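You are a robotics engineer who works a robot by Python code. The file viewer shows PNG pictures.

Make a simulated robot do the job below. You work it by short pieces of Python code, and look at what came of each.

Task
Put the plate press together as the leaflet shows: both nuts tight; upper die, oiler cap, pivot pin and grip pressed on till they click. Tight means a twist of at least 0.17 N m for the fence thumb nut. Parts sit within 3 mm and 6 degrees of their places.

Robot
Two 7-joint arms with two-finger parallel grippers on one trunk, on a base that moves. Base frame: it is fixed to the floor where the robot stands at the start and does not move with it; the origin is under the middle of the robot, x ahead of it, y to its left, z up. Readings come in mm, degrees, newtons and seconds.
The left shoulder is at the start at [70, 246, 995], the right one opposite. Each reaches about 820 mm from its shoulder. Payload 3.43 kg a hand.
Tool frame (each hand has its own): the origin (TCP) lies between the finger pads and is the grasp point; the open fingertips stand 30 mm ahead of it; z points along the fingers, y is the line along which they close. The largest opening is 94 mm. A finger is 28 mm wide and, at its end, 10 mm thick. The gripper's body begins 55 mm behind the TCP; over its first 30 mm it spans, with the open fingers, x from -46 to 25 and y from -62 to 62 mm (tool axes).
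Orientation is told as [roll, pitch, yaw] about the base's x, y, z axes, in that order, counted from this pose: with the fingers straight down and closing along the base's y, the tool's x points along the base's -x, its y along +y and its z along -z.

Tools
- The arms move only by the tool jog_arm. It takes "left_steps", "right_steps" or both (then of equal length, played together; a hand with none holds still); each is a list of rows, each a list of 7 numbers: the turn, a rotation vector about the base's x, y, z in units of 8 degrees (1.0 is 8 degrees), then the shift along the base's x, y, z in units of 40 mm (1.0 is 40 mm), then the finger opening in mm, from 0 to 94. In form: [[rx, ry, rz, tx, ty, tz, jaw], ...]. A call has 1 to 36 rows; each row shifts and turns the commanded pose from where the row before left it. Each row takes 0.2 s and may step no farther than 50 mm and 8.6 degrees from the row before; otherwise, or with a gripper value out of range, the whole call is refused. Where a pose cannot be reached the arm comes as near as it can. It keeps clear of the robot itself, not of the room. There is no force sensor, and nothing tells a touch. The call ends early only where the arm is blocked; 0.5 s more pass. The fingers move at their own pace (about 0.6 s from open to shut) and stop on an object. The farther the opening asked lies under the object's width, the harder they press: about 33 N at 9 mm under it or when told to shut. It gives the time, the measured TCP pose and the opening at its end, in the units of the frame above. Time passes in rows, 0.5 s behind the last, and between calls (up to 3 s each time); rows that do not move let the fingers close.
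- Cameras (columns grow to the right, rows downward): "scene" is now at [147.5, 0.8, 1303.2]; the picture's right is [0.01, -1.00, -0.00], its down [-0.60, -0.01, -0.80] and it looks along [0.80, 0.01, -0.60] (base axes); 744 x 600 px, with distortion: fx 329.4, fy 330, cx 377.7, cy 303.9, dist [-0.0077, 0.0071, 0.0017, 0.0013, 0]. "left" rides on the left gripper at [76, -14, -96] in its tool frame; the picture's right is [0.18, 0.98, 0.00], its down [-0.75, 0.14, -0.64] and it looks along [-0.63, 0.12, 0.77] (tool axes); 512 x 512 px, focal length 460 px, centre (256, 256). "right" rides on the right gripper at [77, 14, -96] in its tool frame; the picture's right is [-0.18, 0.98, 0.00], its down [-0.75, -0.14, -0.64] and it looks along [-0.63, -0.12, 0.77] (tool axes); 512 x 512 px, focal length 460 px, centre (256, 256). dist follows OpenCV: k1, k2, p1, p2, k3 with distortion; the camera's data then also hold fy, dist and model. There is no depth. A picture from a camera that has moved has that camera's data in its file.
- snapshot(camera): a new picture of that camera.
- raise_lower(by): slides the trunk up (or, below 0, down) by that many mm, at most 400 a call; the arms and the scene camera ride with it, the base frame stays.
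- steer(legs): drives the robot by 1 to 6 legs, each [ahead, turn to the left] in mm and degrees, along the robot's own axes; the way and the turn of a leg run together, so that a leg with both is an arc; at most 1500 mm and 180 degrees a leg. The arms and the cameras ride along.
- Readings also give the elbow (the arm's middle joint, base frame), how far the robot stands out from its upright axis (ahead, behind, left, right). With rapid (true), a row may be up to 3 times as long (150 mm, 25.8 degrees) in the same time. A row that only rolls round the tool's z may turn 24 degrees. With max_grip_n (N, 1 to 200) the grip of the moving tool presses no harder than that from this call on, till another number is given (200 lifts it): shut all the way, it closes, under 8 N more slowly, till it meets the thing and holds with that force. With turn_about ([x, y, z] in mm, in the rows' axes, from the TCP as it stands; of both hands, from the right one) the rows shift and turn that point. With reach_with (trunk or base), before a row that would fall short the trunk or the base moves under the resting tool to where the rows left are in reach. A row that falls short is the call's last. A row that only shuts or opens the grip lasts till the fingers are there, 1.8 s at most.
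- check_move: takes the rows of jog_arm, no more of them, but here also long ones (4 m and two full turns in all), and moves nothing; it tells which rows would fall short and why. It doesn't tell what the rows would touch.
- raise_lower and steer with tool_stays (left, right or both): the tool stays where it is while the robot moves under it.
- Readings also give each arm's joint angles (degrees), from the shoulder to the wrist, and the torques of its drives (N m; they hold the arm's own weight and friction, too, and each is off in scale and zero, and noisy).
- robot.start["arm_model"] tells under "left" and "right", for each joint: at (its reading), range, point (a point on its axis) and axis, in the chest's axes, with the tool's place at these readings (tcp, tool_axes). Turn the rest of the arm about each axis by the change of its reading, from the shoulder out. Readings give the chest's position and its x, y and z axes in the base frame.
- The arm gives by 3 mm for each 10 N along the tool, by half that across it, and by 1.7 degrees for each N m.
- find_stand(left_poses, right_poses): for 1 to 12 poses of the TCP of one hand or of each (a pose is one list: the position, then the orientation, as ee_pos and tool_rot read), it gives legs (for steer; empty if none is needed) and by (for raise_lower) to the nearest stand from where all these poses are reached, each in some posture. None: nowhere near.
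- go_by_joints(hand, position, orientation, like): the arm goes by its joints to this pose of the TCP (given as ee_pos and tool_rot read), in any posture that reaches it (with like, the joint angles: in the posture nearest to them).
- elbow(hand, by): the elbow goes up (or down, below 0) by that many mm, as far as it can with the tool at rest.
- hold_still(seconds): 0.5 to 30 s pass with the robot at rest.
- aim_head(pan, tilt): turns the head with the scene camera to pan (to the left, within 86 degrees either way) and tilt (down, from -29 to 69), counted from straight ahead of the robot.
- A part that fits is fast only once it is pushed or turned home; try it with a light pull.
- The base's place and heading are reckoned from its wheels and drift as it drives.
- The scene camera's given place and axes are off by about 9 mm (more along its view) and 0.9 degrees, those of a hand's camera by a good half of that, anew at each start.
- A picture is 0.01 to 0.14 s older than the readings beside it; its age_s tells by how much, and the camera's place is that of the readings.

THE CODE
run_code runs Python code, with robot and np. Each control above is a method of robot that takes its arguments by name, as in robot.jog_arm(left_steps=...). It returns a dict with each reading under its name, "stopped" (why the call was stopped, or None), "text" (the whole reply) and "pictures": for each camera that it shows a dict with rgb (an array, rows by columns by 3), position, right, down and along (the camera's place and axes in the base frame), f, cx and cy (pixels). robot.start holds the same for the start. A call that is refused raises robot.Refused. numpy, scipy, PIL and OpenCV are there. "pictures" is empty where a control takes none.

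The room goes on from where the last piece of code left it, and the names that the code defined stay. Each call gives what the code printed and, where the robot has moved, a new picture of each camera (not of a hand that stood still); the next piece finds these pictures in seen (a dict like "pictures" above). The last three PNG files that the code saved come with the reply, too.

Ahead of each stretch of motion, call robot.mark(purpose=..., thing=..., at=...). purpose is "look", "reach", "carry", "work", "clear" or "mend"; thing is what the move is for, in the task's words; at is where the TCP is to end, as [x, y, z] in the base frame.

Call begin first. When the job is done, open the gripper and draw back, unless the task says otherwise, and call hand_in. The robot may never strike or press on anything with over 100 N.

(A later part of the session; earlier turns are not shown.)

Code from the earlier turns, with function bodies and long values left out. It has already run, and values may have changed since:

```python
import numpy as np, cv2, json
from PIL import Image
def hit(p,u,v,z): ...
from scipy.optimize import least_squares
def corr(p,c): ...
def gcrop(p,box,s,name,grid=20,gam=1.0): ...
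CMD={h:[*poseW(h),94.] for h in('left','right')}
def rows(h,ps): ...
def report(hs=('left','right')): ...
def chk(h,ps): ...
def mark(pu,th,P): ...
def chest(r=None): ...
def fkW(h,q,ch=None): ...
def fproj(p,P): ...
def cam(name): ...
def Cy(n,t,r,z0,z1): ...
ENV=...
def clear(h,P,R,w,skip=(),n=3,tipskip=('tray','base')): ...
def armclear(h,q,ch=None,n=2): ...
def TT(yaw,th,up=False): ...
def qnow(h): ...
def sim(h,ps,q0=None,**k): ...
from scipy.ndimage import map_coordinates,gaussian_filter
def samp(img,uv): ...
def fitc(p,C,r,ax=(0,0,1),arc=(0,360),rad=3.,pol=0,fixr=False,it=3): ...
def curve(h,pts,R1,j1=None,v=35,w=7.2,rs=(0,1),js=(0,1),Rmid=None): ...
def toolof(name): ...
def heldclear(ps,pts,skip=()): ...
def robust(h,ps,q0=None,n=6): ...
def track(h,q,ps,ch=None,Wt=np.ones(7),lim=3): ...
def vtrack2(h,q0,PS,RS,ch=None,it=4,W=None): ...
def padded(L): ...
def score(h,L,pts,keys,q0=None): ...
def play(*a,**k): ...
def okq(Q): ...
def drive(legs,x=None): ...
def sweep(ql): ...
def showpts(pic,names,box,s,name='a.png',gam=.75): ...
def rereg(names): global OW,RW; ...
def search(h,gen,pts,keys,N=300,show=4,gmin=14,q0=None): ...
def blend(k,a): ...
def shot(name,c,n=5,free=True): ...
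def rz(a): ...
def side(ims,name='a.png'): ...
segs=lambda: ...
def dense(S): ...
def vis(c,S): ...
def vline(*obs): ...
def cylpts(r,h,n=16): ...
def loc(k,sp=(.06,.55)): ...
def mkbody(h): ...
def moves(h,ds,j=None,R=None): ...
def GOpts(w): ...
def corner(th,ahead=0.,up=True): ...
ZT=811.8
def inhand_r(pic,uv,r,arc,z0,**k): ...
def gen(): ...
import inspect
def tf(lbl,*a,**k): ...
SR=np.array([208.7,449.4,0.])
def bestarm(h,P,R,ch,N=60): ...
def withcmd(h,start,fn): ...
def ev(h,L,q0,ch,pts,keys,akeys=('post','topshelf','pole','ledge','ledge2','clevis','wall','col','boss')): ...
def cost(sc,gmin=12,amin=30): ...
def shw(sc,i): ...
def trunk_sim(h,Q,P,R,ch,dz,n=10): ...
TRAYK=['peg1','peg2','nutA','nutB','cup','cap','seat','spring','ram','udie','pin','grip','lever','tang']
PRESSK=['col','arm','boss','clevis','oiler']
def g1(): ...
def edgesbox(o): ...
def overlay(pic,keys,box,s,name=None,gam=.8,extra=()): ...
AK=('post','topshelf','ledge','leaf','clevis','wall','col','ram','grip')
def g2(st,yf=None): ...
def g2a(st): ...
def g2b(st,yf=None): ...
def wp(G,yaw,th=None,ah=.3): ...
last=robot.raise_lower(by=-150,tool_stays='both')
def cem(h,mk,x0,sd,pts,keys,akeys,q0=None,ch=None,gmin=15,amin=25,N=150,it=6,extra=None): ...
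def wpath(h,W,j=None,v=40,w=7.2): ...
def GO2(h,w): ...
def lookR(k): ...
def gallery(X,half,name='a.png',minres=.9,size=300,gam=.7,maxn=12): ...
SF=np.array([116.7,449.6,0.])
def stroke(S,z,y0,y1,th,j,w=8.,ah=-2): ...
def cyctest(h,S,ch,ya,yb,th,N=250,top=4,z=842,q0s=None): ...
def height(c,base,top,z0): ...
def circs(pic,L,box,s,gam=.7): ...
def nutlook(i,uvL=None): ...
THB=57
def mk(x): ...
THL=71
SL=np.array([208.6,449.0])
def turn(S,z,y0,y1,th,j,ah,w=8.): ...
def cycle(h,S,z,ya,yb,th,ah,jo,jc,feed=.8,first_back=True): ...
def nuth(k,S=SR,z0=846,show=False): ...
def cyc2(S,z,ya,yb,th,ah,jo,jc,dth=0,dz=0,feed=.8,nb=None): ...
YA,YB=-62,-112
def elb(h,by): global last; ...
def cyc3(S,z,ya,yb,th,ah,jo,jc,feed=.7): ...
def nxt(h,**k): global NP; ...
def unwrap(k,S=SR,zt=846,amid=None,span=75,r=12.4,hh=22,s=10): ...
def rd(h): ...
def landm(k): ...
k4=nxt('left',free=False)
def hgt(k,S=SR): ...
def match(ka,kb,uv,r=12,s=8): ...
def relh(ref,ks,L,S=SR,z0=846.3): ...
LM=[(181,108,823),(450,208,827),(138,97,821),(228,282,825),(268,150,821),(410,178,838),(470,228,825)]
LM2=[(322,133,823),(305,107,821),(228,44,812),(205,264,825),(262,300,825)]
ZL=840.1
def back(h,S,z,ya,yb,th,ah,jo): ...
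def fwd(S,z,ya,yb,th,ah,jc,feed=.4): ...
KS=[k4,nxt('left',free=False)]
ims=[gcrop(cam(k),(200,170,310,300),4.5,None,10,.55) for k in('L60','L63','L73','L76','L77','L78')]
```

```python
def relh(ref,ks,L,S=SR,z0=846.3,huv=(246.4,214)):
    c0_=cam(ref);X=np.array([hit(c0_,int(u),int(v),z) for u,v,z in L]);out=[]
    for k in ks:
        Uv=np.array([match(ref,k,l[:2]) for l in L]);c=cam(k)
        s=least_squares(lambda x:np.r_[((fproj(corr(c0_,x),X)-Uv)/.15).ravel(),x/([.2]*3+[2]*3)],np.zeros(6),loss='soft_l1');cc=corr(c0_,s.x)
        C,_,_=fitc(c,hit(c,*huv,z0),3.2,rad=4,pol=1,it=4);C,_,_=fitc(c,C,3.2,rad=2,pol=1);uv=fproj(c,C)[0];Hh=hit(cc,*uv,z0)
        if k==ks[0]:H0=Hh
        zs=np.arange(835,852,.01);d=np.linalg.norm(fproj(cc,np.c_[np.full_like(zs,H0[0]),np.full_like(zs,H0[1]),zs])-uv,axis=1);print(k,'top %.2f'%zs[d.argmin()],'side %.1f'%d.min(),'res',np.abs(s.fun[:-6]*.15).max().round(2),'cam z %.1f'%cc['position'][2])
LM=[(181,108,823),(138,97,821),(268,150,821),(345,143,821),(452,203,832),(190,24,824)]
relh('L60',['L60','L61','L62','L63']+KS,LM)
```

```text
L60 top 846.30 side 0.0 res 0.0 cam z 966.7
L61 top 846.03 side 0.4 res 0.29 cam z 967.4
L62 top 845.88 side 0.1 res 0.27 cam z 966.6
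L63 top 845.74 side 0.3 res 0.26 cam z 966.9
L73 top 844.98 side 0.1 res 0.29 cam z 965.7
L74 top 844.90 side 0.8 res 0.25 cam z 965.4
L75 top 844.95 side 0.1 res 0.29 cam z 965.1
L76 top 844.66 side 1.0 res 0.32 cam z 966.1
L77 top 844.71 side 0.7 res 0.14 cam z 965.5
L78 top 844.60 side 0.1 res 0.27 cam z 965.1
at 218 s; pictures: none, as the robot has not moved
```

```python
def ratchetL(n,z,jc=19):
    for i in range(n):
        b=back('left',SL,z,YA,YB,THL,-2.5,30.5);f=fwd(SL,z,YA,YB,THL,-2.5,jc,.15)
        if qnow('left')[1]>.9:
            play(left=b);elb('left',26);play(left=f)
        else: play(left=b+[b[-1]]+f)
        KS.append(nxt('left',free=False));e,tq=rd('left');print('  stroke',len(KS),e,tq)
        if last['stopped'] or e[2]>.5:break
import io,contextlib
def quiet(f,*a,**k):
    s=io.StringIO()
    with contextlib.redirect_stdout(s): r=f(*a,**k)
    print('\n'.join(l for l in s.getvalue().split('\n') if l.startswith('  stroke') or 'STOP' in l or 'short' in l or 'postur' in l));return r
mark('work','thumb nut',CMD['left'][0]);n0=len(KS)
quiet(ratchetL,8,840.2);report(['left'])
relh('L60',['L60']+KS[n0:],LM)
side([np.vstack([unwrap(k,amid=70,zt=844.5) for k in KS[-4:]])])
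```

```text
stroke 7 [ 0.2 -0.  -0.4] [16.3  0.5  2.6 -4.3  0.3 -0.6 -0. ]
  stroke 8 [0.2 0.3 0.1] [15.8 -0.1  2.3 -3.8  0.  -0.7 -0. ]
  stroke 9 [ 0.2  0.2 -0.1] [15.1  1.7  1.3 -3.9 -0.1 -0.1  0.1]
  stroke 10 [-0.2  0.1  0. ] [16.3  0.2  2.6 -3.8  0.  -0.9  0.1]
  stroke 11 [ 0.2  0.1 -0.1] [15.8  0.3  2.3 -3.5 -0.2 -0.9  0.1]
  stroke 12 [0.3 0.2 0.1] [16.8  0.2  2.9 -3.8  0.1 -0.7 -0.1]
  stroke 13 [0. 0. 0.] [16.7  0.7  3.2 -4.2  0.4 -0.6 -0.1]
  stroke 14 [ 0.1  0.3 -0. ] [15.8  0.5  1.7 -2.7 -0.3 -0.8  0. ]
left P [217.6 468.7 861.1] err [ 1.3  0.6 -1.7] rot err [ 0.1  0.3 -0. ] jaw 21.9 elbow [  67.4  718.  1165.3] q [107.5, -4.0, 7.3, 68.6, 94.9, -90.2, 67.8]
L60 top 846.30 side 0.0 res 0.0 cam z 966.7
L79 top 844.18 side 0.1 res 0.36 cam z 965.3
L80 top 844.38 side 0.2 res 0.16 cam z 965.3
L81 top 843.90 side 0.1 res 0.3 cam z 965.3
L82 top 844.02 side 0.1 res 0.22 cam z 965.1
L83 top 843.70 side 0.7 res 0.42 cam z 964.6
L84 top 843.63 side 0.1 res 0.26 cam z 964.3
L85 top 843.82 side 0.6 res 0.19 cam z 965.3
L86 top 843.39 side 0.1 res 0.37 cam z 965.5
at 256 s; pictures: scene, a.png
```

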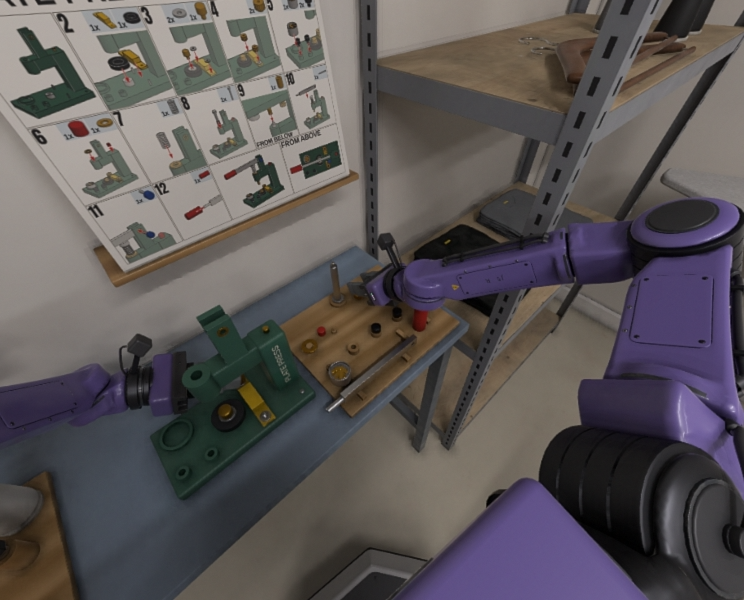

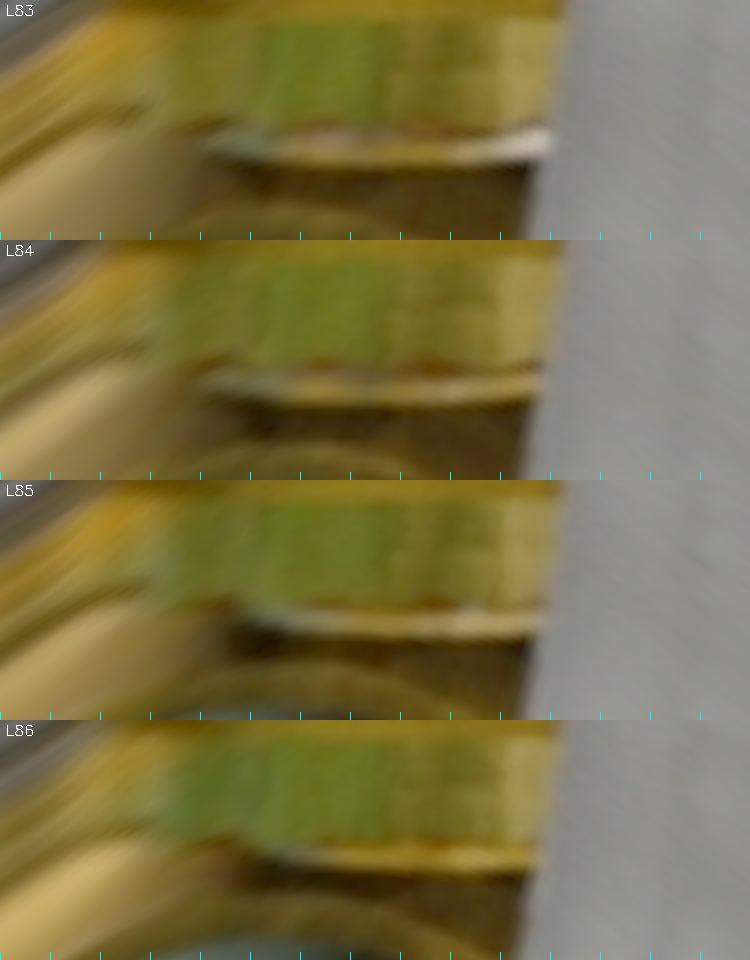

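```python
def prof(k,amid=70,S=SR,huv=(246.4,214.5),zt=844,a0=-22,a1=42):
    c=cam(k);C,_,_=fitc(c,hit(c,*huv,zt),3.2,rad=4,pol=1,it=4);C,_,_=fitc(c,C,3.2,rad=2,pol=1)
    a=np.radians(amid+np.arange(a0,a1,.25));z=np.arange(zt-2.5,zt-8,-.5);A,Z=np.meshgrid(a,z);X=np.stack([C[0]+12.4*np.cos(A),C[1]+12.4*np.sin(A),Z],-1).reshape(-1,3)
    p=samp(c['rgb'].astype(float),fproj(c,X)).reshape(*A.shape,3).mean(0);p=gaussian_filter(p,(4,0))-gaussian_filter(p,(30,0));return p
def phase(ka,kb,**k):
    a,b=prof(ka,**k),prof(kb,**k);n=len(a);sh=np.arange(-40,41);cc=[(a[40:n-40]*b[40+s:n-40+s]).sum()/np.linalg.norm(a[40:n-40])/np.linalg.norm(b[40+s:n-40+s]) for s in sh];i=int(np.argmax(cc));return sh[i]*.25,round(cc[i],2)
print([phase('L78',k) for k in KS])
for i in range(6):
    quiet(ratchetL,1,839.9);ph=phase(KS[-2],KS[-1]);print(ph,last['left_grip_width'])
    if abs(ph[0])>2 or ph[1]<.75 or rd('left')[0][2]>.5 or last['stopped']:break
relh('L60',['L60']+KS[-i-1:],LM)
side([np.vstack([unwrap(k,amid=70,zt=844) for k in KS[-4:]])])
```

```text
[(np.float64(0.0), np.float64(0.9)), (np.float64(0.0), np.float64(0.71)), (np.float64(-0.25), np.float64(0.81)), (np.float64(0.0), np.float64(0.87)), (np.float64(0.0), np.float64(0.93)), (np.float64(0.0), np.float64(1.0)), (np.float64(-0.75), np.float64(0.83)), (np.float64(-0.25), np.float64(0.92)), (np.float64(-0.25), np.float64(0.92)), (np.float64(-0.25), np.float64(0.83)), (np.float64(0.0), np.float64(0.77)), (np.float64(0.5), np.float64(0.9)), (np.float64(-0.25), np.float64(0.88)), (np.float64(-0.25), np.float64(0.7))]
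  stroke 15 [-0.1  0.   0.1] [16.3  2.8  1.1 -4.4 -0.1 -0.7 -0.1]
(np.float64(0.5), np.float64(0.57)) 22.0
L60 top 846.30 side 0.0 res 0.0 cam z 966.7
L87 top 843.28 side 0.0 res 0.38 cam z 964.1
at 260 s; pictures: scene, a.png
```

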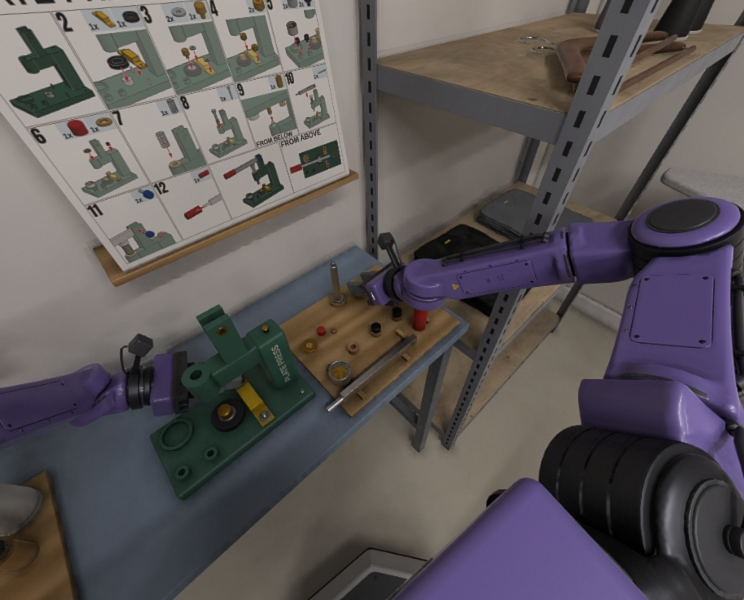

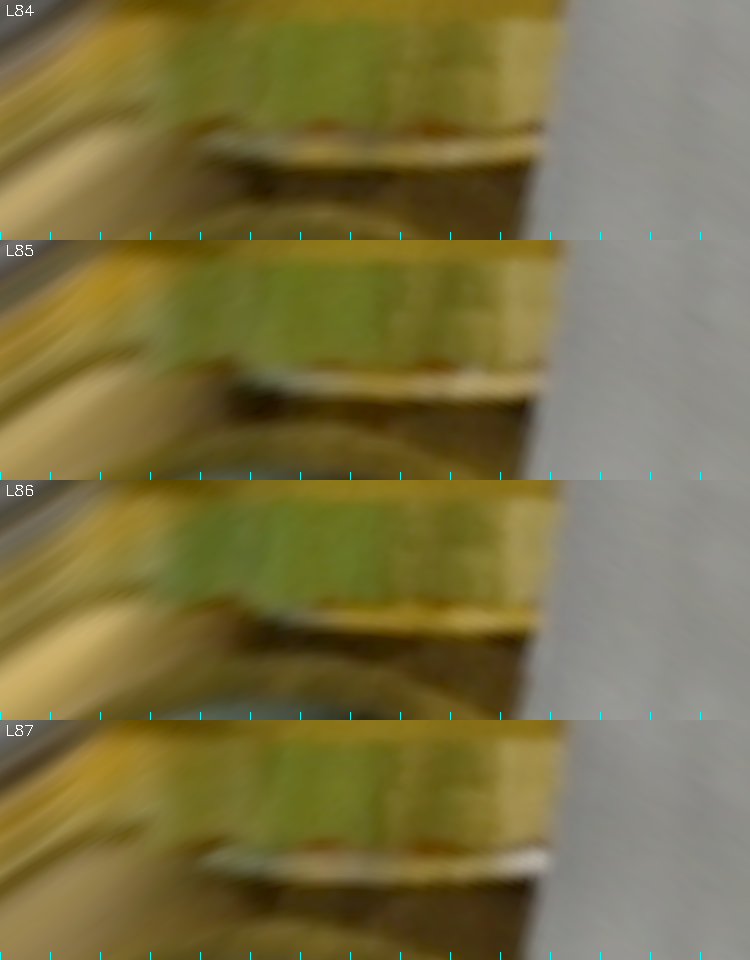

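```python
n0=len(KS)
for i in range(6):
    quiet(ratchetL,1,840.);ph=phase('L78',KS[-1]);print(ph,last['left_grip_width'])
    if abs(ph[0])>2 or ph[1]<.5 or rd('left')[0][2]>.5 or last['stopped']:break
relh('L60',['L60']+KS[n0:],LM)
side([np.vstack([unwrap(k,amid=70,zt=843.5) for k in KS[-4:]]),gcrop(cam(KS[-1]),(120,90,500,390),2.5,None,20,.7)])
```

```text
stroke 16 [-0.2  0.1 -0.4] [15.8  1.5  1.2 -4.4  0.  -0.2 -0. ]
(np.float64(-1.25), np.float64(0.8)) 22.1
  stroke 17 [-0.2  0.  -0.1] [14.2  1.6  0.2 -3.6 -0.6 -0.2 -0. ]
(np.float64(-0.25), np.float64(0.77)) 22.0
  stroke 18 [-0.   0.2 -0.1] [16.2  2.   0.8 -3.4 -0.3 -0.3  0. ]
(np.float64(9.75), np.float64(0.68)) 22.0
L60 top 846.30 side 0.0 res 0.0 cam z 966.7
L88 top 846.08 side 1.1 res 0.11 cam z 964.9
L89 top 843.08 side 0.0 res 0.25 cam z 964.9
L90 top 846.17 side 0.8 res 0.4 cam z 965.2
at 273 s; pictures: scene, a.png
```

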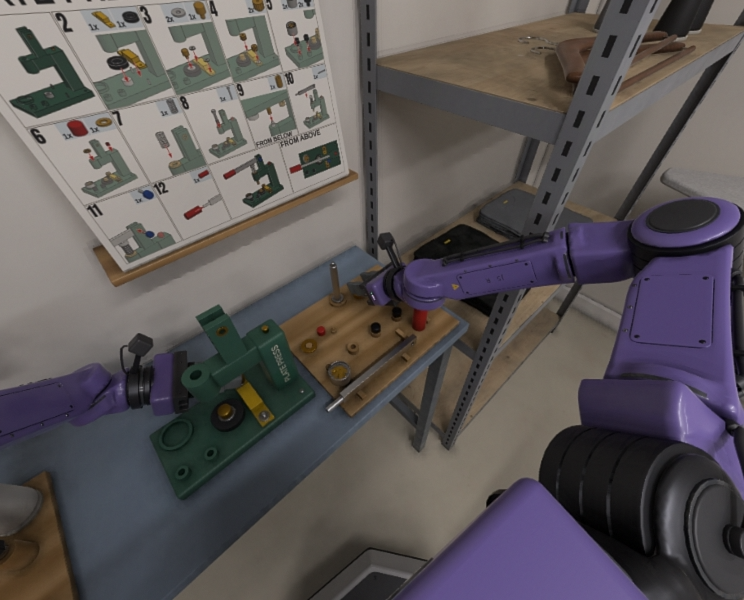

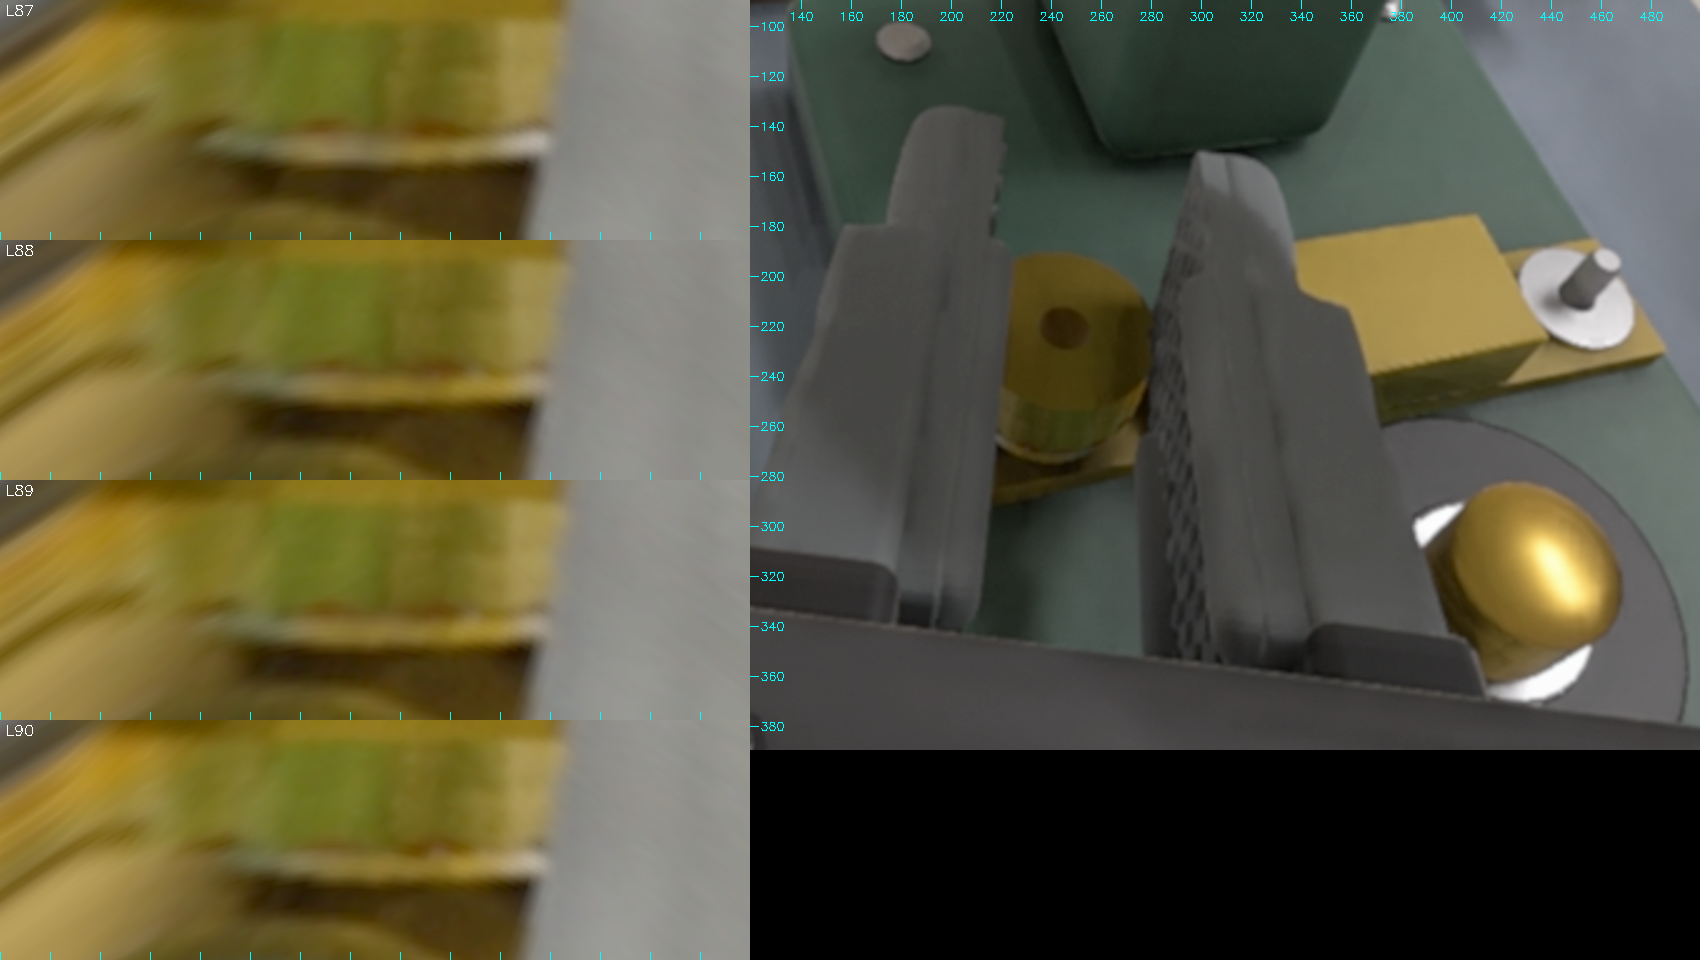

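```python
def holeuv(k,c0=(246,216),R=14):
    g=cam(k)['rgb'].astype(float);g=gaussian_filter(g[...,1],3.5)/(gaussian_filter(g[...,1],9)+1);u,v=c0;w=g[v-R:v+R,u-R:u+R];y,x=np.unravel_index(w.argmin(),w.shape);return (u-R+x,v-R+y)
exec(inspect.getsource(relh).replace("hit(c,*huv,z0)","hit(c,*holeuv(k),z0)").replace("print(k,","print(k,uv.round(1),"))
exec(inspect.getsource(prof).replace("hit(c,*huv,zt)","hit(c,*holeuv(k),zt)"))
relh('L60',['L60']+KS[-7:],LM);print([phase('L78',k) for k in KS[-7:]])
```

```text
L60 [246.4 215.4] top 846.30 side 0.0 res 0.0 cam z 966.7
L84 [246.7 212.3] top 843.64 side 0.1 res 0.26 cam z 964.3
L85 [246.  215.3] top 843.83 side 0.6 res 0.19 cam z 965.3
L86 [246.  214.6] top 843.39 side 0.1 res 0.37 cam z 965.5
L87 [246.3 217. ] top 843.28 side 0.0 res 0.38 cam z 964.1
L88 [245.5 220.2] top 843.19 side 0.2 res 0.11 cam z 964.9
L89 [245.5 220.2] top 843.08 side 0.0 res 0.25 cam z 964.9
L90 [245.4 220.8] top 842.92 side 0.4 res 0.4 cam z 965.2
[(np.float64(0.5), np.float64(0.9)), (np.float64(-0.25), np.float64(0.88)), (np.float64(-0.25), np.float64(0.7)), (np.float64(0.5), np.float64(0.82)), (np.float64(-1.25), np.float64(0.8)), (np.float64(-0.25), np.float64(0.77)), (np.float64(-0.75), np.float64(0.76))]
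at 273 s; pictures: none, as the robot has not moved
```

```python
report(['left']);SL=SL+[0,1.0];n0=len(KS)
for i in range(6):
    quiet(ratchetL,1,839.9);ph=phase('L78',KS[-1]);print(ph,last['left_grip_width'])
    if abs(ph[0])>2.5 or ph[1]<.5 or rd('left')[0][2]>.5 or last['stopped']:break
relh('L60',['L60']+KS[n0:],LM);report(['left'])
side([np.vstack([unwrap(k,amid=70,zt=843.5) for k in KS[-4:]]),gcrop(cam(KS[-1]),(120,90,500,390),2.5,None,20,.7)])
```

```text
left P [215.2 466.2 862. ] err [-1.1 -1.9 -0.6] rot err [-0.   0.2 -0. ] jaw 22.0 elbow [  69.2  733.7 1160.6] q [106.7, 0.2, 13.3, 68.6, 86.5, -85.6, 67.6]
  stroke 19 [-0.  -0.   0.1] [16.5  0.5  3.  -3.   0.1 -0.5 -0.2]
(np.float64(0.25), np.float64(0.85)) 22.0
  stroke 20 [-0.2  0.3 -0. ] [13.8  0.8  0.1 -3.2 -0.8 -0.4  0.1]
(np.float64(0.25), np.float64(0.82)) 21.6
  stroke 21 [-0.1  0.2  0.2] [14.2  0.2  1.5 -3.  -0.5 -0.6 -0. ]
(np.float64(0.25), np.float64(0.83)) 21.6
  stroke 22 [-0.1  0.1  0.3] [15.7 -0.5  2.8 -4.   0.1 -0.5 -0.1]
(np.float64(1.5), np.float64(0.85)) 21.6
  stroke 23 [0.3 0.2 0.2] [15.2  1.2  0.8 -3.2 -0.5 -0.5 -0.1]
(np.float64(-7.0), np.float64(0.54)) 22.5
L60 [246.4 215.4] top 846.30 side 0.0 res 0.0 cam z 966.7
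L91 [245.9 213.1] top 842.79 side 0.0 res 0.18 cam z 965.0
L92 [245.8 215.6] top 842.80 side 0.1 res 0.34 cam z 964.7
L93 [245.7 215.7] top 842.87 side 0.2 res 0.35 cam z 964.9
L94 [245.7 213.2] top 842.53 side 0.3 res 0.23 cam z 965.0
L95 [245.1 218. ] top 842.55 side 0.0 res 0.47 cam z 965.2
left P [216.3 466.7 862.4] err [ 0.  -2.3 -0.1] rot err [0.3 0.2 0.2] jaw 22.5 elbow [  67.8  727.1 1165.2] q [106.9, -1.7, 10.6, 68.7, 90.2, -87.1, 67.3]
at 296 s; pictures: scene, a.png
```

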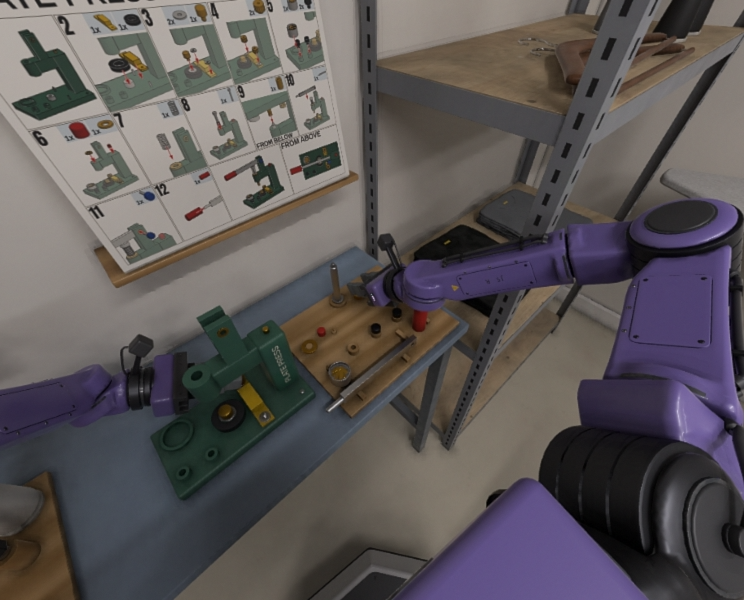

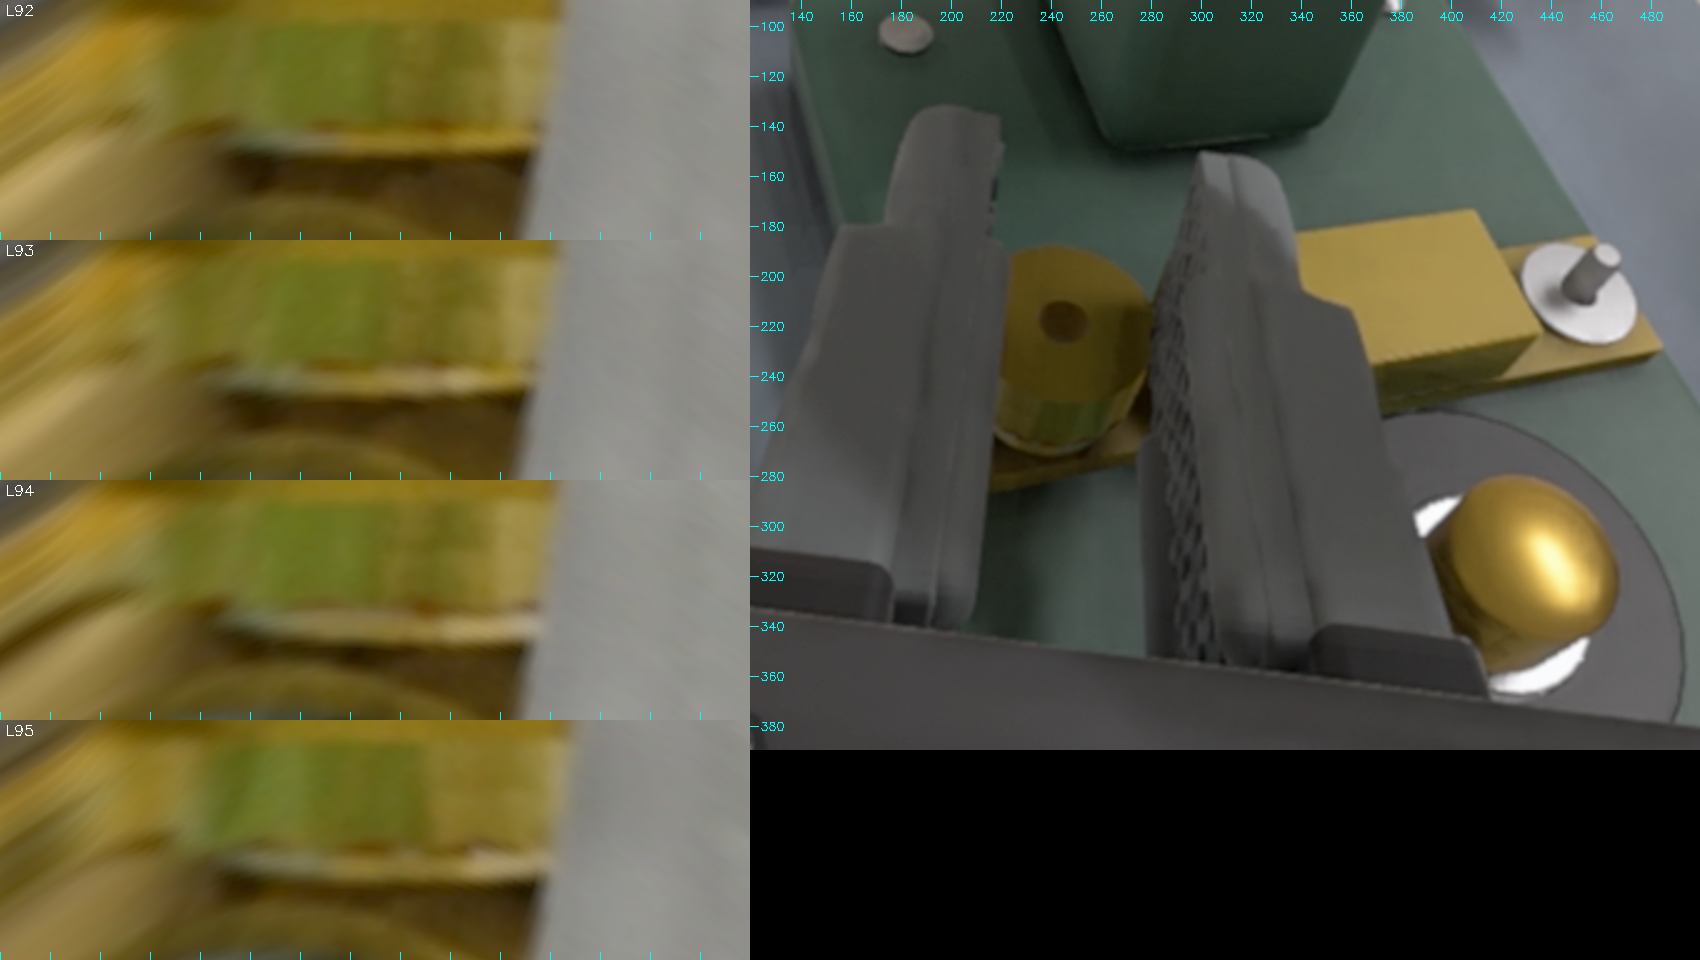

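```python
zf=839.7;y0=-83.
b=back('left',SL,zf,y0,YB,THL,-2.5,30.5);a=wp([*SL,zf],y0,THL,-2.5)
play(left=b+[b[-1],(*a,0)]);kk=[nxt('left',free=False)];print(*rd('left'))
for y1 in(-86,-90,-95,-101):
    play(left=turn(SL,zf,y0,y1,THL,0,-2.5,3));y0=y1;kk.append(nxt('left',free=False));print(y1,*rd('left'))
side([np.vstack([unwrap(k,amid=85,zt=843) for k in kk])])
```

```text
["left joints allow a turn about the tool's z of: [160.0, -140.0]"]
left P [207.  471.7 862. ] err [ 0.9  1.3 -0.4] rot err [-0.2  0.2  0.6] jaw 21.6 elbow [  56.9  751.9 1217. ] q [118.1, 3.2, 14.1, 98.0, 114.7, -61.3, 35.9]
[-0.2  0.2  0.6] [12.6 -0.8  3.7 -1.7 -0.3 -0.2 -0.1]
["left joints allow a turn about the tool's z of: [180.0, -130.0]"]
left P [207.4 473.1 861.9] err [ 0.2  2.6 -0.5] rot err [-0.   0.1  0.6] jaw 21.7 elbow [  56.7  749.2 1212.4] q [117.5, 2.8, 13.6, 95.8, 111.0, -62.8, 39.2]
-86 [-0.   0.1  0.7] [12.9 -0.7  2.9 -2.7 -0.4 -0.4 -0.2]
["left joints allow a turn about the tool's z of: [220.0, -130.0]"]
left P [208.5 472.3 862. ] err [-0.1  1.7 -0.4] rot err [-0.2  0.2  1.1] jaw 22.0 elbow [  59.4  749.6 1207.3] q [116.4, 2.6, 13.1, 92.6, 106.5, -65.3, 43.6]
-90 [-0.2  0.2  1.1] [12.5 -1.1  2.5 -2.2 -0.8 -0.6 -0.3]
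["left joints allow a turn about the tool's z of: [230.0, -120.0]"]
left P [211.1 471.7 861.5] err [ 0.7  1.2 -0.9] rot err [-0.1  0.2  0.8] jaw 21.9 elbow [  62.3  746.6 1200.4] q [114.8, 2.0, 12.4, 87.9, 100.7, -69.3, 49.6]
-95 [-0.1  0.2  0.8] [14.2 -1.   3.1 -2.  -0.5 -0.6 -0.2]
["left joints allow a turn about the tool's z of: [230.0, -110.0]"]
left P [213.6 471.4 862.1] err [ 1.1  1.2 -0.3] rot err [0.2 0.2 1.2] jaw 22.1 elbow [  60.9  741.  1193.6] q [112.8, 1.3, 12.1, 82.5, 95.6, -73.9, 55.5]
-101 [0.2 0.2 1.2] [14.3 -0.9  3.1 -3.2 -0.4 -0.7 -0.1]
at 301 s; pictures: scene, left, a.png
```

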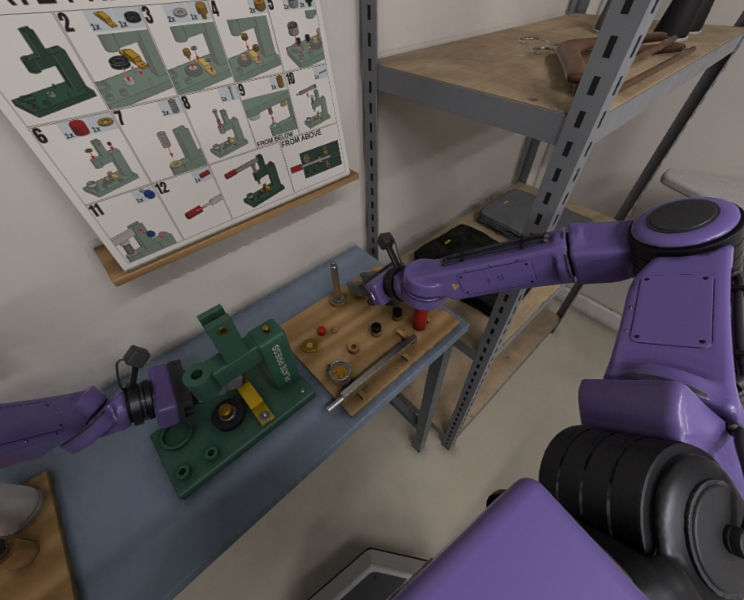

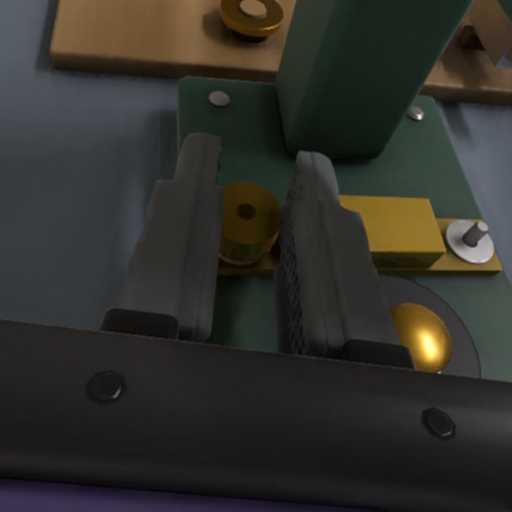

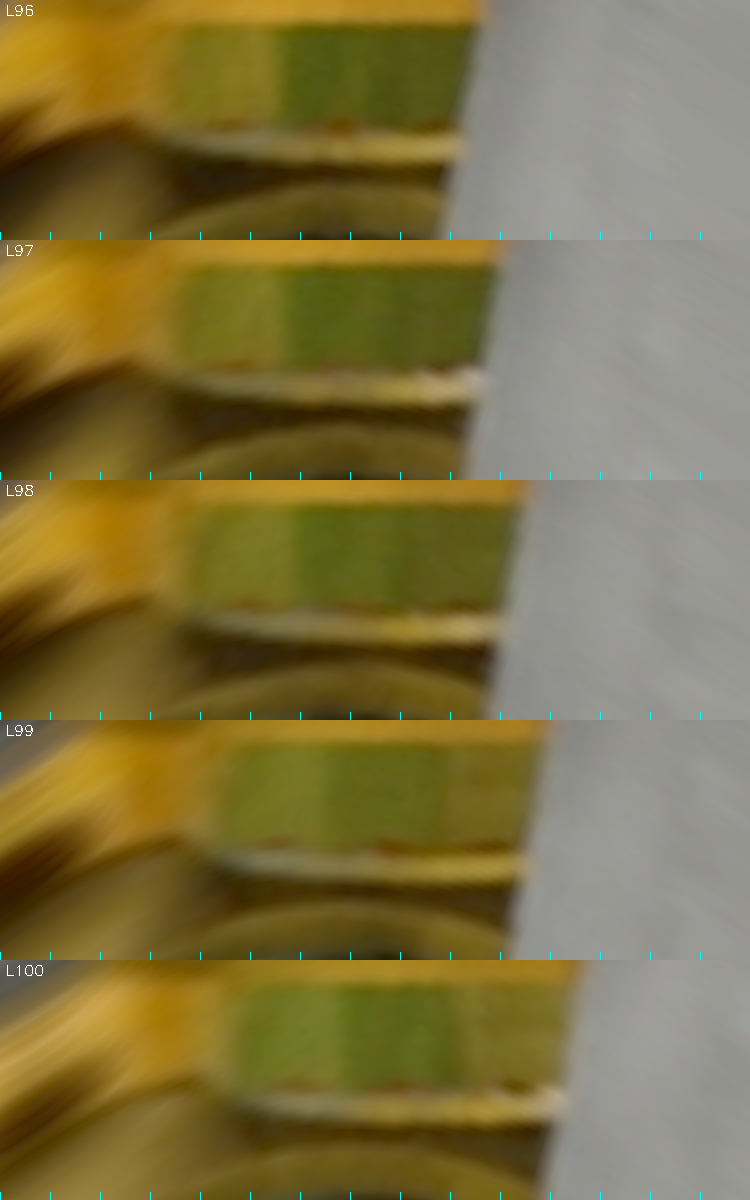

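```python
ENV['nutR']=Cy(208.7,449.4,12.9,827.4,842.7)
P0,R0,_=CMD['left']
pl=[(P0+[0,0,.5],R0,32)]+withcmd('left',(P0+[0,0,.5],R0,32),lambda:wpath('left',[(*wp([208,466,850],-95,THL,-2.5),33),(*wp([196,505,866],-80,70,-2.5),36),(*wp([158,578,900],-66,66,-2.5),40)],v=24,w=6))
q1_=sim('left',pl,skip=('studR','washR','nutR'));chk('left',pl)
for i,p in enumerate(pl):print(i,clear('left',*p,skip=('studR','washR')))
ch=chest()
for dz in(50,100,150):
    c_=(ch[0]+[0,0,dz],ch[1]);P,R,j=CMD['right'];q2,s_,e=trunk_sim('right',qnow('right')[None],P[None],R[None],ch,dz)
    print(dz,armclear('left',q1_,c_),q2.round(),armclear('right',q2[0],c_,3))
```

```text
arm [(26, 'pole', 2), (35, 'spools', 3), (51, 'ledge2', 0)] grip [(1.6, 'fenceB*', 0), (9.7, 'ldieP*', 1), (11.3, 'boss*', 5), (12.5, 'cupring', 0)] arms 241 jmargin 12 end q [144, 15, 2, 132, 126, -57, 22]
every row is in reach
0 [(1.6, 'fenceB*'), (2.9, 'nutR*'), (10.5, 'ldieP*')]
1 [(8.4, 'nutR*'), (9.7, 'ldieP*'), (10.7, 'fenceB*')]
2 [(12.0, 'ldieP*'), (17.4, 'boss*'), (20.5, 'nutR*')]
3 [(12.2, 'ldieP*'), (14.9, 'boss*'), (24.7, 'anvil*')]
4 [(13.2, 'boss*'), (18.1, 'ldieP*'), (24.8, 'arm*')]
5 [(11.3, 'boss*'), (23.5, 'arm*'), (27.6, 'ldieP*')]
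6 [(11.8, 'boss*'), (28.8, 'arm*'), (43.5, 'ldieP*')]
7 [(26.9, 'boss*'), (41.6, 'arm*'), (55.0, 'pole')]
8 [(38.5, 'boss*'), (52.0, 'arm*'), (59.7, 'pole')]
9 [(44.8, 'boss*'), (57.9, 'arm*'), (63.3, 'pole')]
50 [(53, 'pole'), (117, 'wpins')] [[108.  69.  38. 107. -10.  24.  97.]] [(41, 'grip'), (45, 'post'), (68, 'topshelf')]
100 [(53, 'pole'), (157, 'wpins')] [[ 92.  66.  48. 101. -24.  25. 109.]] [(41, 'grip'), (43, 'post'), (58, 'topshelf')]
150 [(54, 'pole'), (183, 'leaf2')] [[ 79.  62.  55.  94. -37.  26. 119.]] [(41, 'grip'), (44, 'post'), (54, 'topshelf')]
at 301 s; pictures: scene
```

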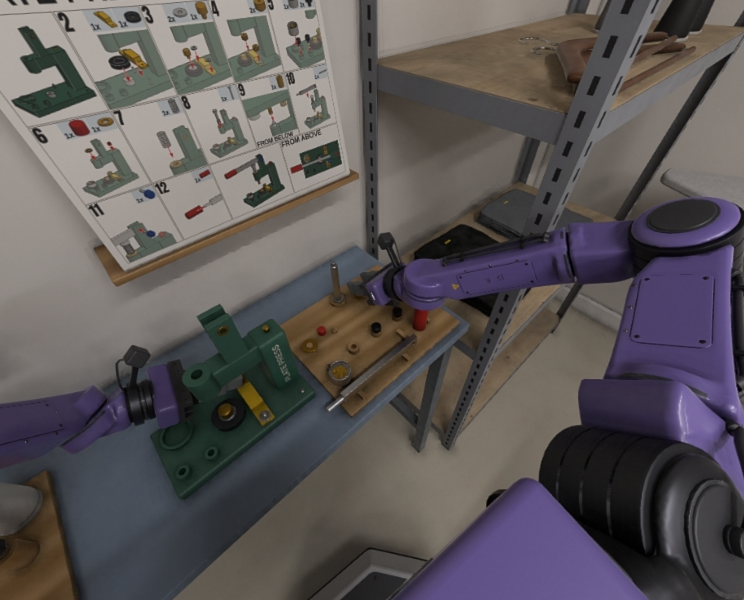

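```python
c=cam('R58');C,r_=tf('nutB',c,hit(c,262.5,218,827.1),12.25,arc=(-30,210));print(toolof('R58')[0],CMD['right'][0])
Pn,Rn=wp([C[0]+.2,C[1]-.3,ZT+7.5],3,THB,-2)
pr=curve('right',[Pn+[-1,0,9],Pn],Rn,31,v=8)
pl=withcmd('left',(P0+[0,0,.5],R0,32),lambda:wpath('left',[(*wp([207,464,849],-90,THL,-2.5),33),(*wp([195,505,866],-76,70,-2.5),36),(*wp([158,578,900],-66,66,-2.5),40)],v=24,w=6))
pl=[(P0,R0,32)]+pl;sim('left',pl,skip=('studR','washR','nutR'));sim('right',pr,skip=('nutB',))
mark('clear','thumb nut',pl[-1][0]);play(left=pl[:1]);mark('reach','thumb nut',Pn);play(left=pl[1:],right=pr)
kR=nxt('right');kL=nxt('left');c=cam(kR);P,R=toolof(kR)
C,r_=tf('nutB',c,C,12.25,arc=(-30,210));print(R.T@(C-P),corner(THB,-2)+R.T@[0,0,7.8],P-Pn)
```

```text
nutB [230.3 129.9 827.1] 12.22 0.01 [262.8 218.1]
[208.  129.5 871.3] [208.1 129.4 869.9]
 arm [(31, 'pole', 2), (44, 'spools', 3), (51, 'ledge2', 0)] grip [(1.1, 'fenceB*', 0), (8.9, 'ldieP*', 1), (10.2, 'boss*', 6), (12.1, 'cupring', 0)] arms 241 jmargin 12 end q [144, 16, 2, 132, 125, -57, 21]
 arm [(17, 'grip', 4), (45, 'post', 2), (56, 'lever', 4)] grip [(7.5, 'ramfoot*', 4), (8.2, 'peg2', 4), (10.1, 'grip', 4), (11.7, 'ramhead*', 4)] arms 242 jmargin 33 end q [116, 68, 33, 108, -2, 23, 92]
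["left joints allow a turn about the tool's z of: [230.0, -110.0]"]
left P [213.9 471.  861.9] err [ 1.3  0.8 -0.5] rot err [-0.   0.3  0.4] jaw 31.8 elbow [  60.1  736.6 1188.7] q [112.8, 0.4, 11.2, 81.7, 96.4, -75.7, 56.6]
["left joints allow a turn about the tool's z of: [120.0, -250.0]", "right joints allow a turn about the tool's z of: [120.0, -330.0]"]
left P [151.1 595.7 921.9] err [ 0.6  0.8 -2.8] rot err [-0.2  0.1 -0.1] jaw 39.9 elbow [ -16.4  829.2 1313.7] q [143.5, 14.9, 1.8, 131.3, 125.4, -58.0, 22.4]
right P [216.7 129.1 847.2] err [1.1 0.3 0.3] rot err [-0.  -0.1  0.2] jaw 32.1 elbow [-203.    19.3 1134.8] q [115.4, 67.9, 33.9, 108.3, -1.8, 23.5, 92.4]
nutB [230.6 129.7 827.1] 12.31 0.01 [249.9 213.2]
[-9.  -0.4 23. ] [-8.5  0.  23.3] [ 0.6 -0.3  0.3]
at 304 s; pictures: scene, right, left
```

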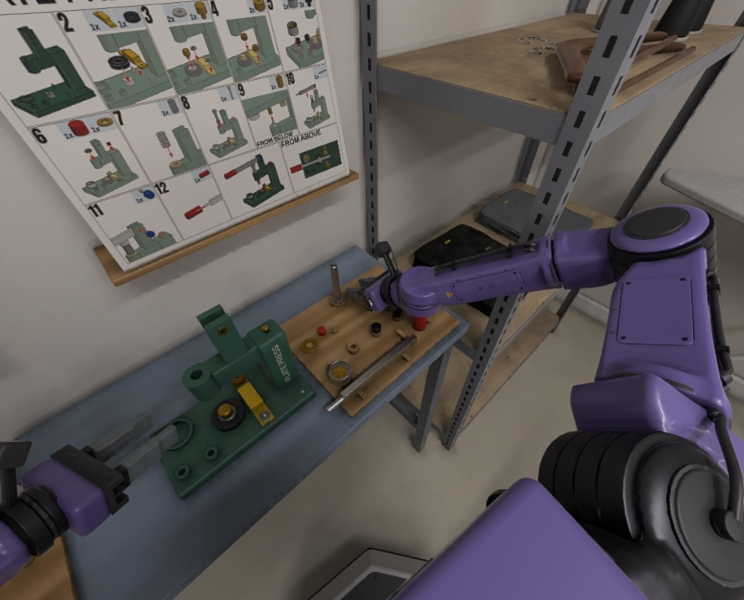

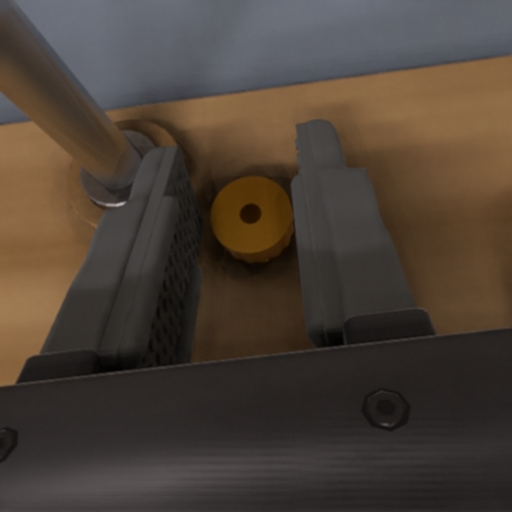

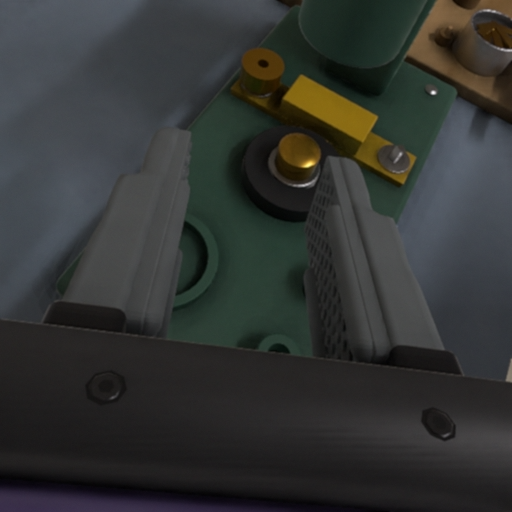

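```python
ps=moves('right',[(0,.3,1.3)]);ps.append((ps[-1][0],ps[-1][1],0));play(right=ps)
kR=nxt('right');c=cam(kR);P,R=toolof(kR);C,r_=tf('nutB',c,hit(c,*holeuv(kR,(252,214)),827.1),12.3,arc=(-15,195));hn=R.T@(C-P);hb=hn+R.T@[0,0,-15.3];print(hn,'corner below top',C[2]-(P+R@corner(THB,0))[2])
ENV.pop('nutB');TRAYK.remove('nutB')
def trunk(by,stays=None):
    global last
    last=robot.raise_lower(by=by,**({'tool_stays':stays} if stays else {}));print(last['stopped'])
    for h in CMD:
        if stays not in(h,'both'):CMD[h][0]=CMD[h][0]+[0,0,by]
    report(['left','right'])
mark('carry','thumb nut',CMD['right'][0]+[0,0,150]);trunk(150);ch=chest();print(ch[0])
```

```text
["right joints allow a turn about the tool's z of: [120.0, -330.0]"]
right P [215.8 131.  849.6] err [0.1 1.9 1.4] rot err [-0.1 -0.   0.1] jaw 21.4 elbow [-203.8   19.6 1135.9] q [116.1, 68.0, 33.4, 108.6, -1.3, 23.6, 92.0]
nutB [229.8 130.3 827.1] 12.4 0.01 [252.1 216.2]
[-10.8  -0.1  23.9] corner below top 5.5591071519476145
None
left P [ 151.1  595.3 1071.5] err [ 0.7  0.4 -3.2] rot err [-0.2  0.1 -0.2] jaw 39.9 elbow [ -12.8  823.1 1462.7] q [143.6, 14.0, 1.5, 131.4, 125.9, -58.9, 22.9]
right P [215.9 129.1 999.3] err [ 0.3 -0.   1.1] rot err [-0.2 -0.  -0. ] jaw 21.4 elbow [-202.5   19.5 1284.9] q [116.3, 67.8, 33.2, 108.5, -1.4, 23.5, 92.3]
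[-318.2  551.9 1254.2]
at 307 s; pictures: scene, right, left
```

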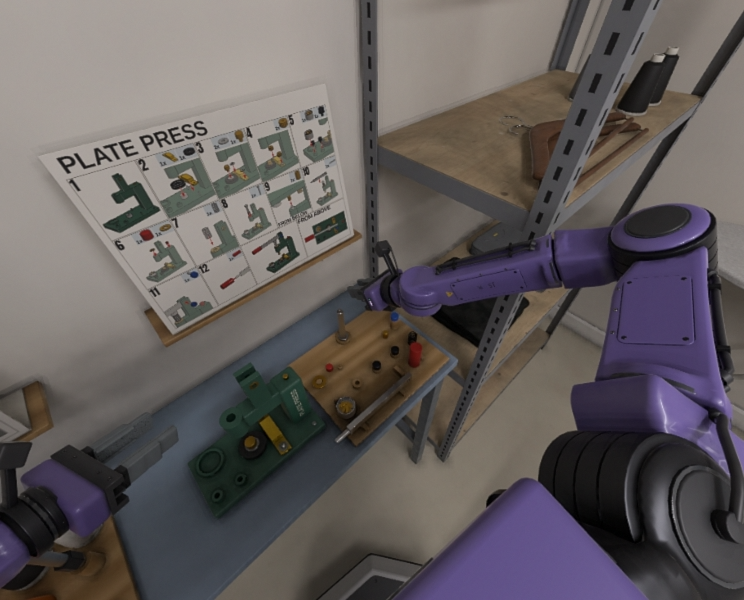

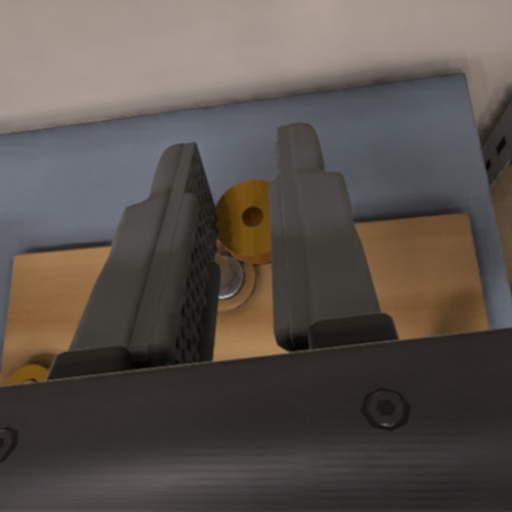

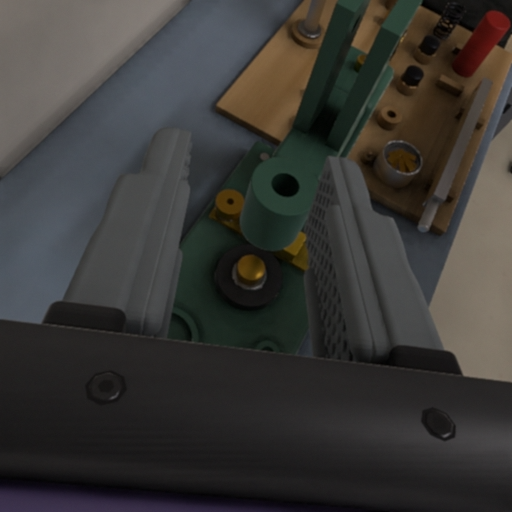

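```python
kTop=nxt('left');kS=nxt('scene');print(kTop,kS)
for G,y,th in(([80,750,1020],-75,70),([70,760,990],-72,75),([60,740,1040],-70,65)):
    PL,RL=wp(G,y,th,0);pl=curve('left',[PL],RL,40,v=22);print(G,len(pl));qp=sim('left',pl);print(fkW('left',qp)[2][[3,5]].round())
YF0,YF1=52,-62
Rf=TT(YF0,THB,True);Ph=np.array([116.7,449.6,842.5])-Rf@hb
def mk(x): return wpath('right',[wp(x[0:3],x[3],x[4]),wp(x[5:8],x[8],x[9]),(Ph+[-6,-8,18],Rf),(Ph,Rf)],0,v=40)
pr=cem('right',mk,[150,240,960,20,57, 95,370,905,42,57],[20,20,15,6,2, 10,15,10,4,2],GO2('right',24),['cap','seat','ram','cup','grip','lever','tang']+PRESSK,AK,gmin=14,amin=40,it=4,N=100)
qf=sim('right',pr,w=24,skip=('studF','washF','fenceP'));heldclear(pr,np.array([hb]))
cyctest('right',SF,ch,YF0,YF1,THB,q0s=qf[None])
```

```text
L104 S105
[80, 750, 1020] 10
 arm [(52, 'pole', 0), (147, 'wpins', 9), (188, 'ledge2', 0)] grip [(48.5, 'pole', 4), (67.2, 'pole*', 9), (99.0, 'base*', 0), (99.0, 'tray*', 0)] arms 368 jmargin 10 end q [143, 28, -33, 129, 95, -86, 30]
[[ -22.  907. 1438.]
 [  28.  944. 1108.]]
[70, 760, 990] 11
 arm [(53, 'pole', 0), (117, 'wpins', 10), (144, 'tpins', 10)] grip [(53.7, 'pole', 3), (72.2, 'pole*', 8), (74.2, 'wpins', 10), (99.0, 'base*', 0)] arms 368 jmargin 10 end q [134, 35, -32, 126, 98, -91, 25]
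[[  -7.  936. 1395.]
 [   6.  958. 1060.]]
[60, 740, 1040] 10
 arm [(56, 'pole', 0), (184, 'wpins', 3), (192, 'leaf2', 0)] grip [(62.3, 'pole', 2), (99.0, 'base*', 0), (99.0, 'tray*', 0), (115.5, 'boss*', 0)] arms 368 jmargin 3 end q [152, 21, -37, 140, 98, -80, 28]
[[ -50.  882. 1476.]
 [  -6.  921. 1145.]]
11.0 [181.6, 273.4, 935.0, 18.6, 57.7, 93.1, 372.4, 892.5, 36.4, 54.8] {'err': 0, 'mg': 16, 'step': 6, 'arm': 53, 'grip': 15, 'n': 11, 'body': 0, 'q': [78, 46, 54, 112, -41, 17, 103]}
 arm [(52, 'post', 0), (54, 'topshelf', 0), (89, 'col', 10)] grip [(13.5, 'fenceB*', 10), (14.6, 'col*', 8), (15.3, 'col', 10), (20.9, 'arm*', 8)] arms 144 jmargin 16 end q [78, 46, 54, 112, -41, 17, 103]
 held [(5.5, 'studF', 10), (15.1, 'washF', 10), (16.8, 'fenceP', 10), (20.2, 'fenceB', 10)]
    2 [78, 46, 54, 112, -41, 17, 103] {'err': 0, 'mg': 12, 'step': 13, 'arm': 70, 'grip': 283, 'n': 90, 'body': 0, 'q': [74, 47, 58, 110, -39, 15, 100]} q6 15.0 152.0
at 307 s; pictures: none, as the robot has not moved
```

```python
PL,RL=wp([70,760,990],-72,75,0);pl=curve('left',[PL],RL,60,v=24)
t=robot.check_move(left_steps=rows('left',pl+[pl[-1]]*(max(len(pr),len(pl))-len(pl))),right_steps=rows('right',pr+[pr[-1]]*(max(len(pr),len(pl))-len(pr))))['text'];print(t)
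if 'short' not in t:
    mark('carry','thumb nut',Ph);play(left=pl,right=pr)
kR=nxt('right');kL=nxt('left');print(kR,kL)
side([showpts(kR,['studF','washFc','bolt','ldieP','washRc','sock1'],(0,0,512,512),1.5,None),showpts(kL,['studF','washFc','bolt','ldieP','sock1','sock2'],(180,40,380,240),3.84,None)])
```

```text
every row is in reach
["left joints allow a turn about the tool's z of: [230.0, -140.0]", "right joints allow a turn about the tool's z of: [220.0, -330.0]"]
left P [  61.9  783.6 1007.9] err [-0.5  0.2 -3.2] rot err [-0.   0.  -0.1] jaw 60.2 elbow [  -4.5  935.9 1392.7] q [133.5, 35.5, -31.2, 125.4, 98.3, -91.2, 25.2]
right P [109.5 439.4 881.9] err [1.4 1.  2. ] rot err [-0.3  0.1  0.1] jaw 21.4 elbow [-104.6   77.5 1197.2] q [79.1, 45.4, 53.8, 111.8, -38.4, 17.2, 101.7]
R106 L107
at 310 s; pictures: scene, right, left, a.png
```

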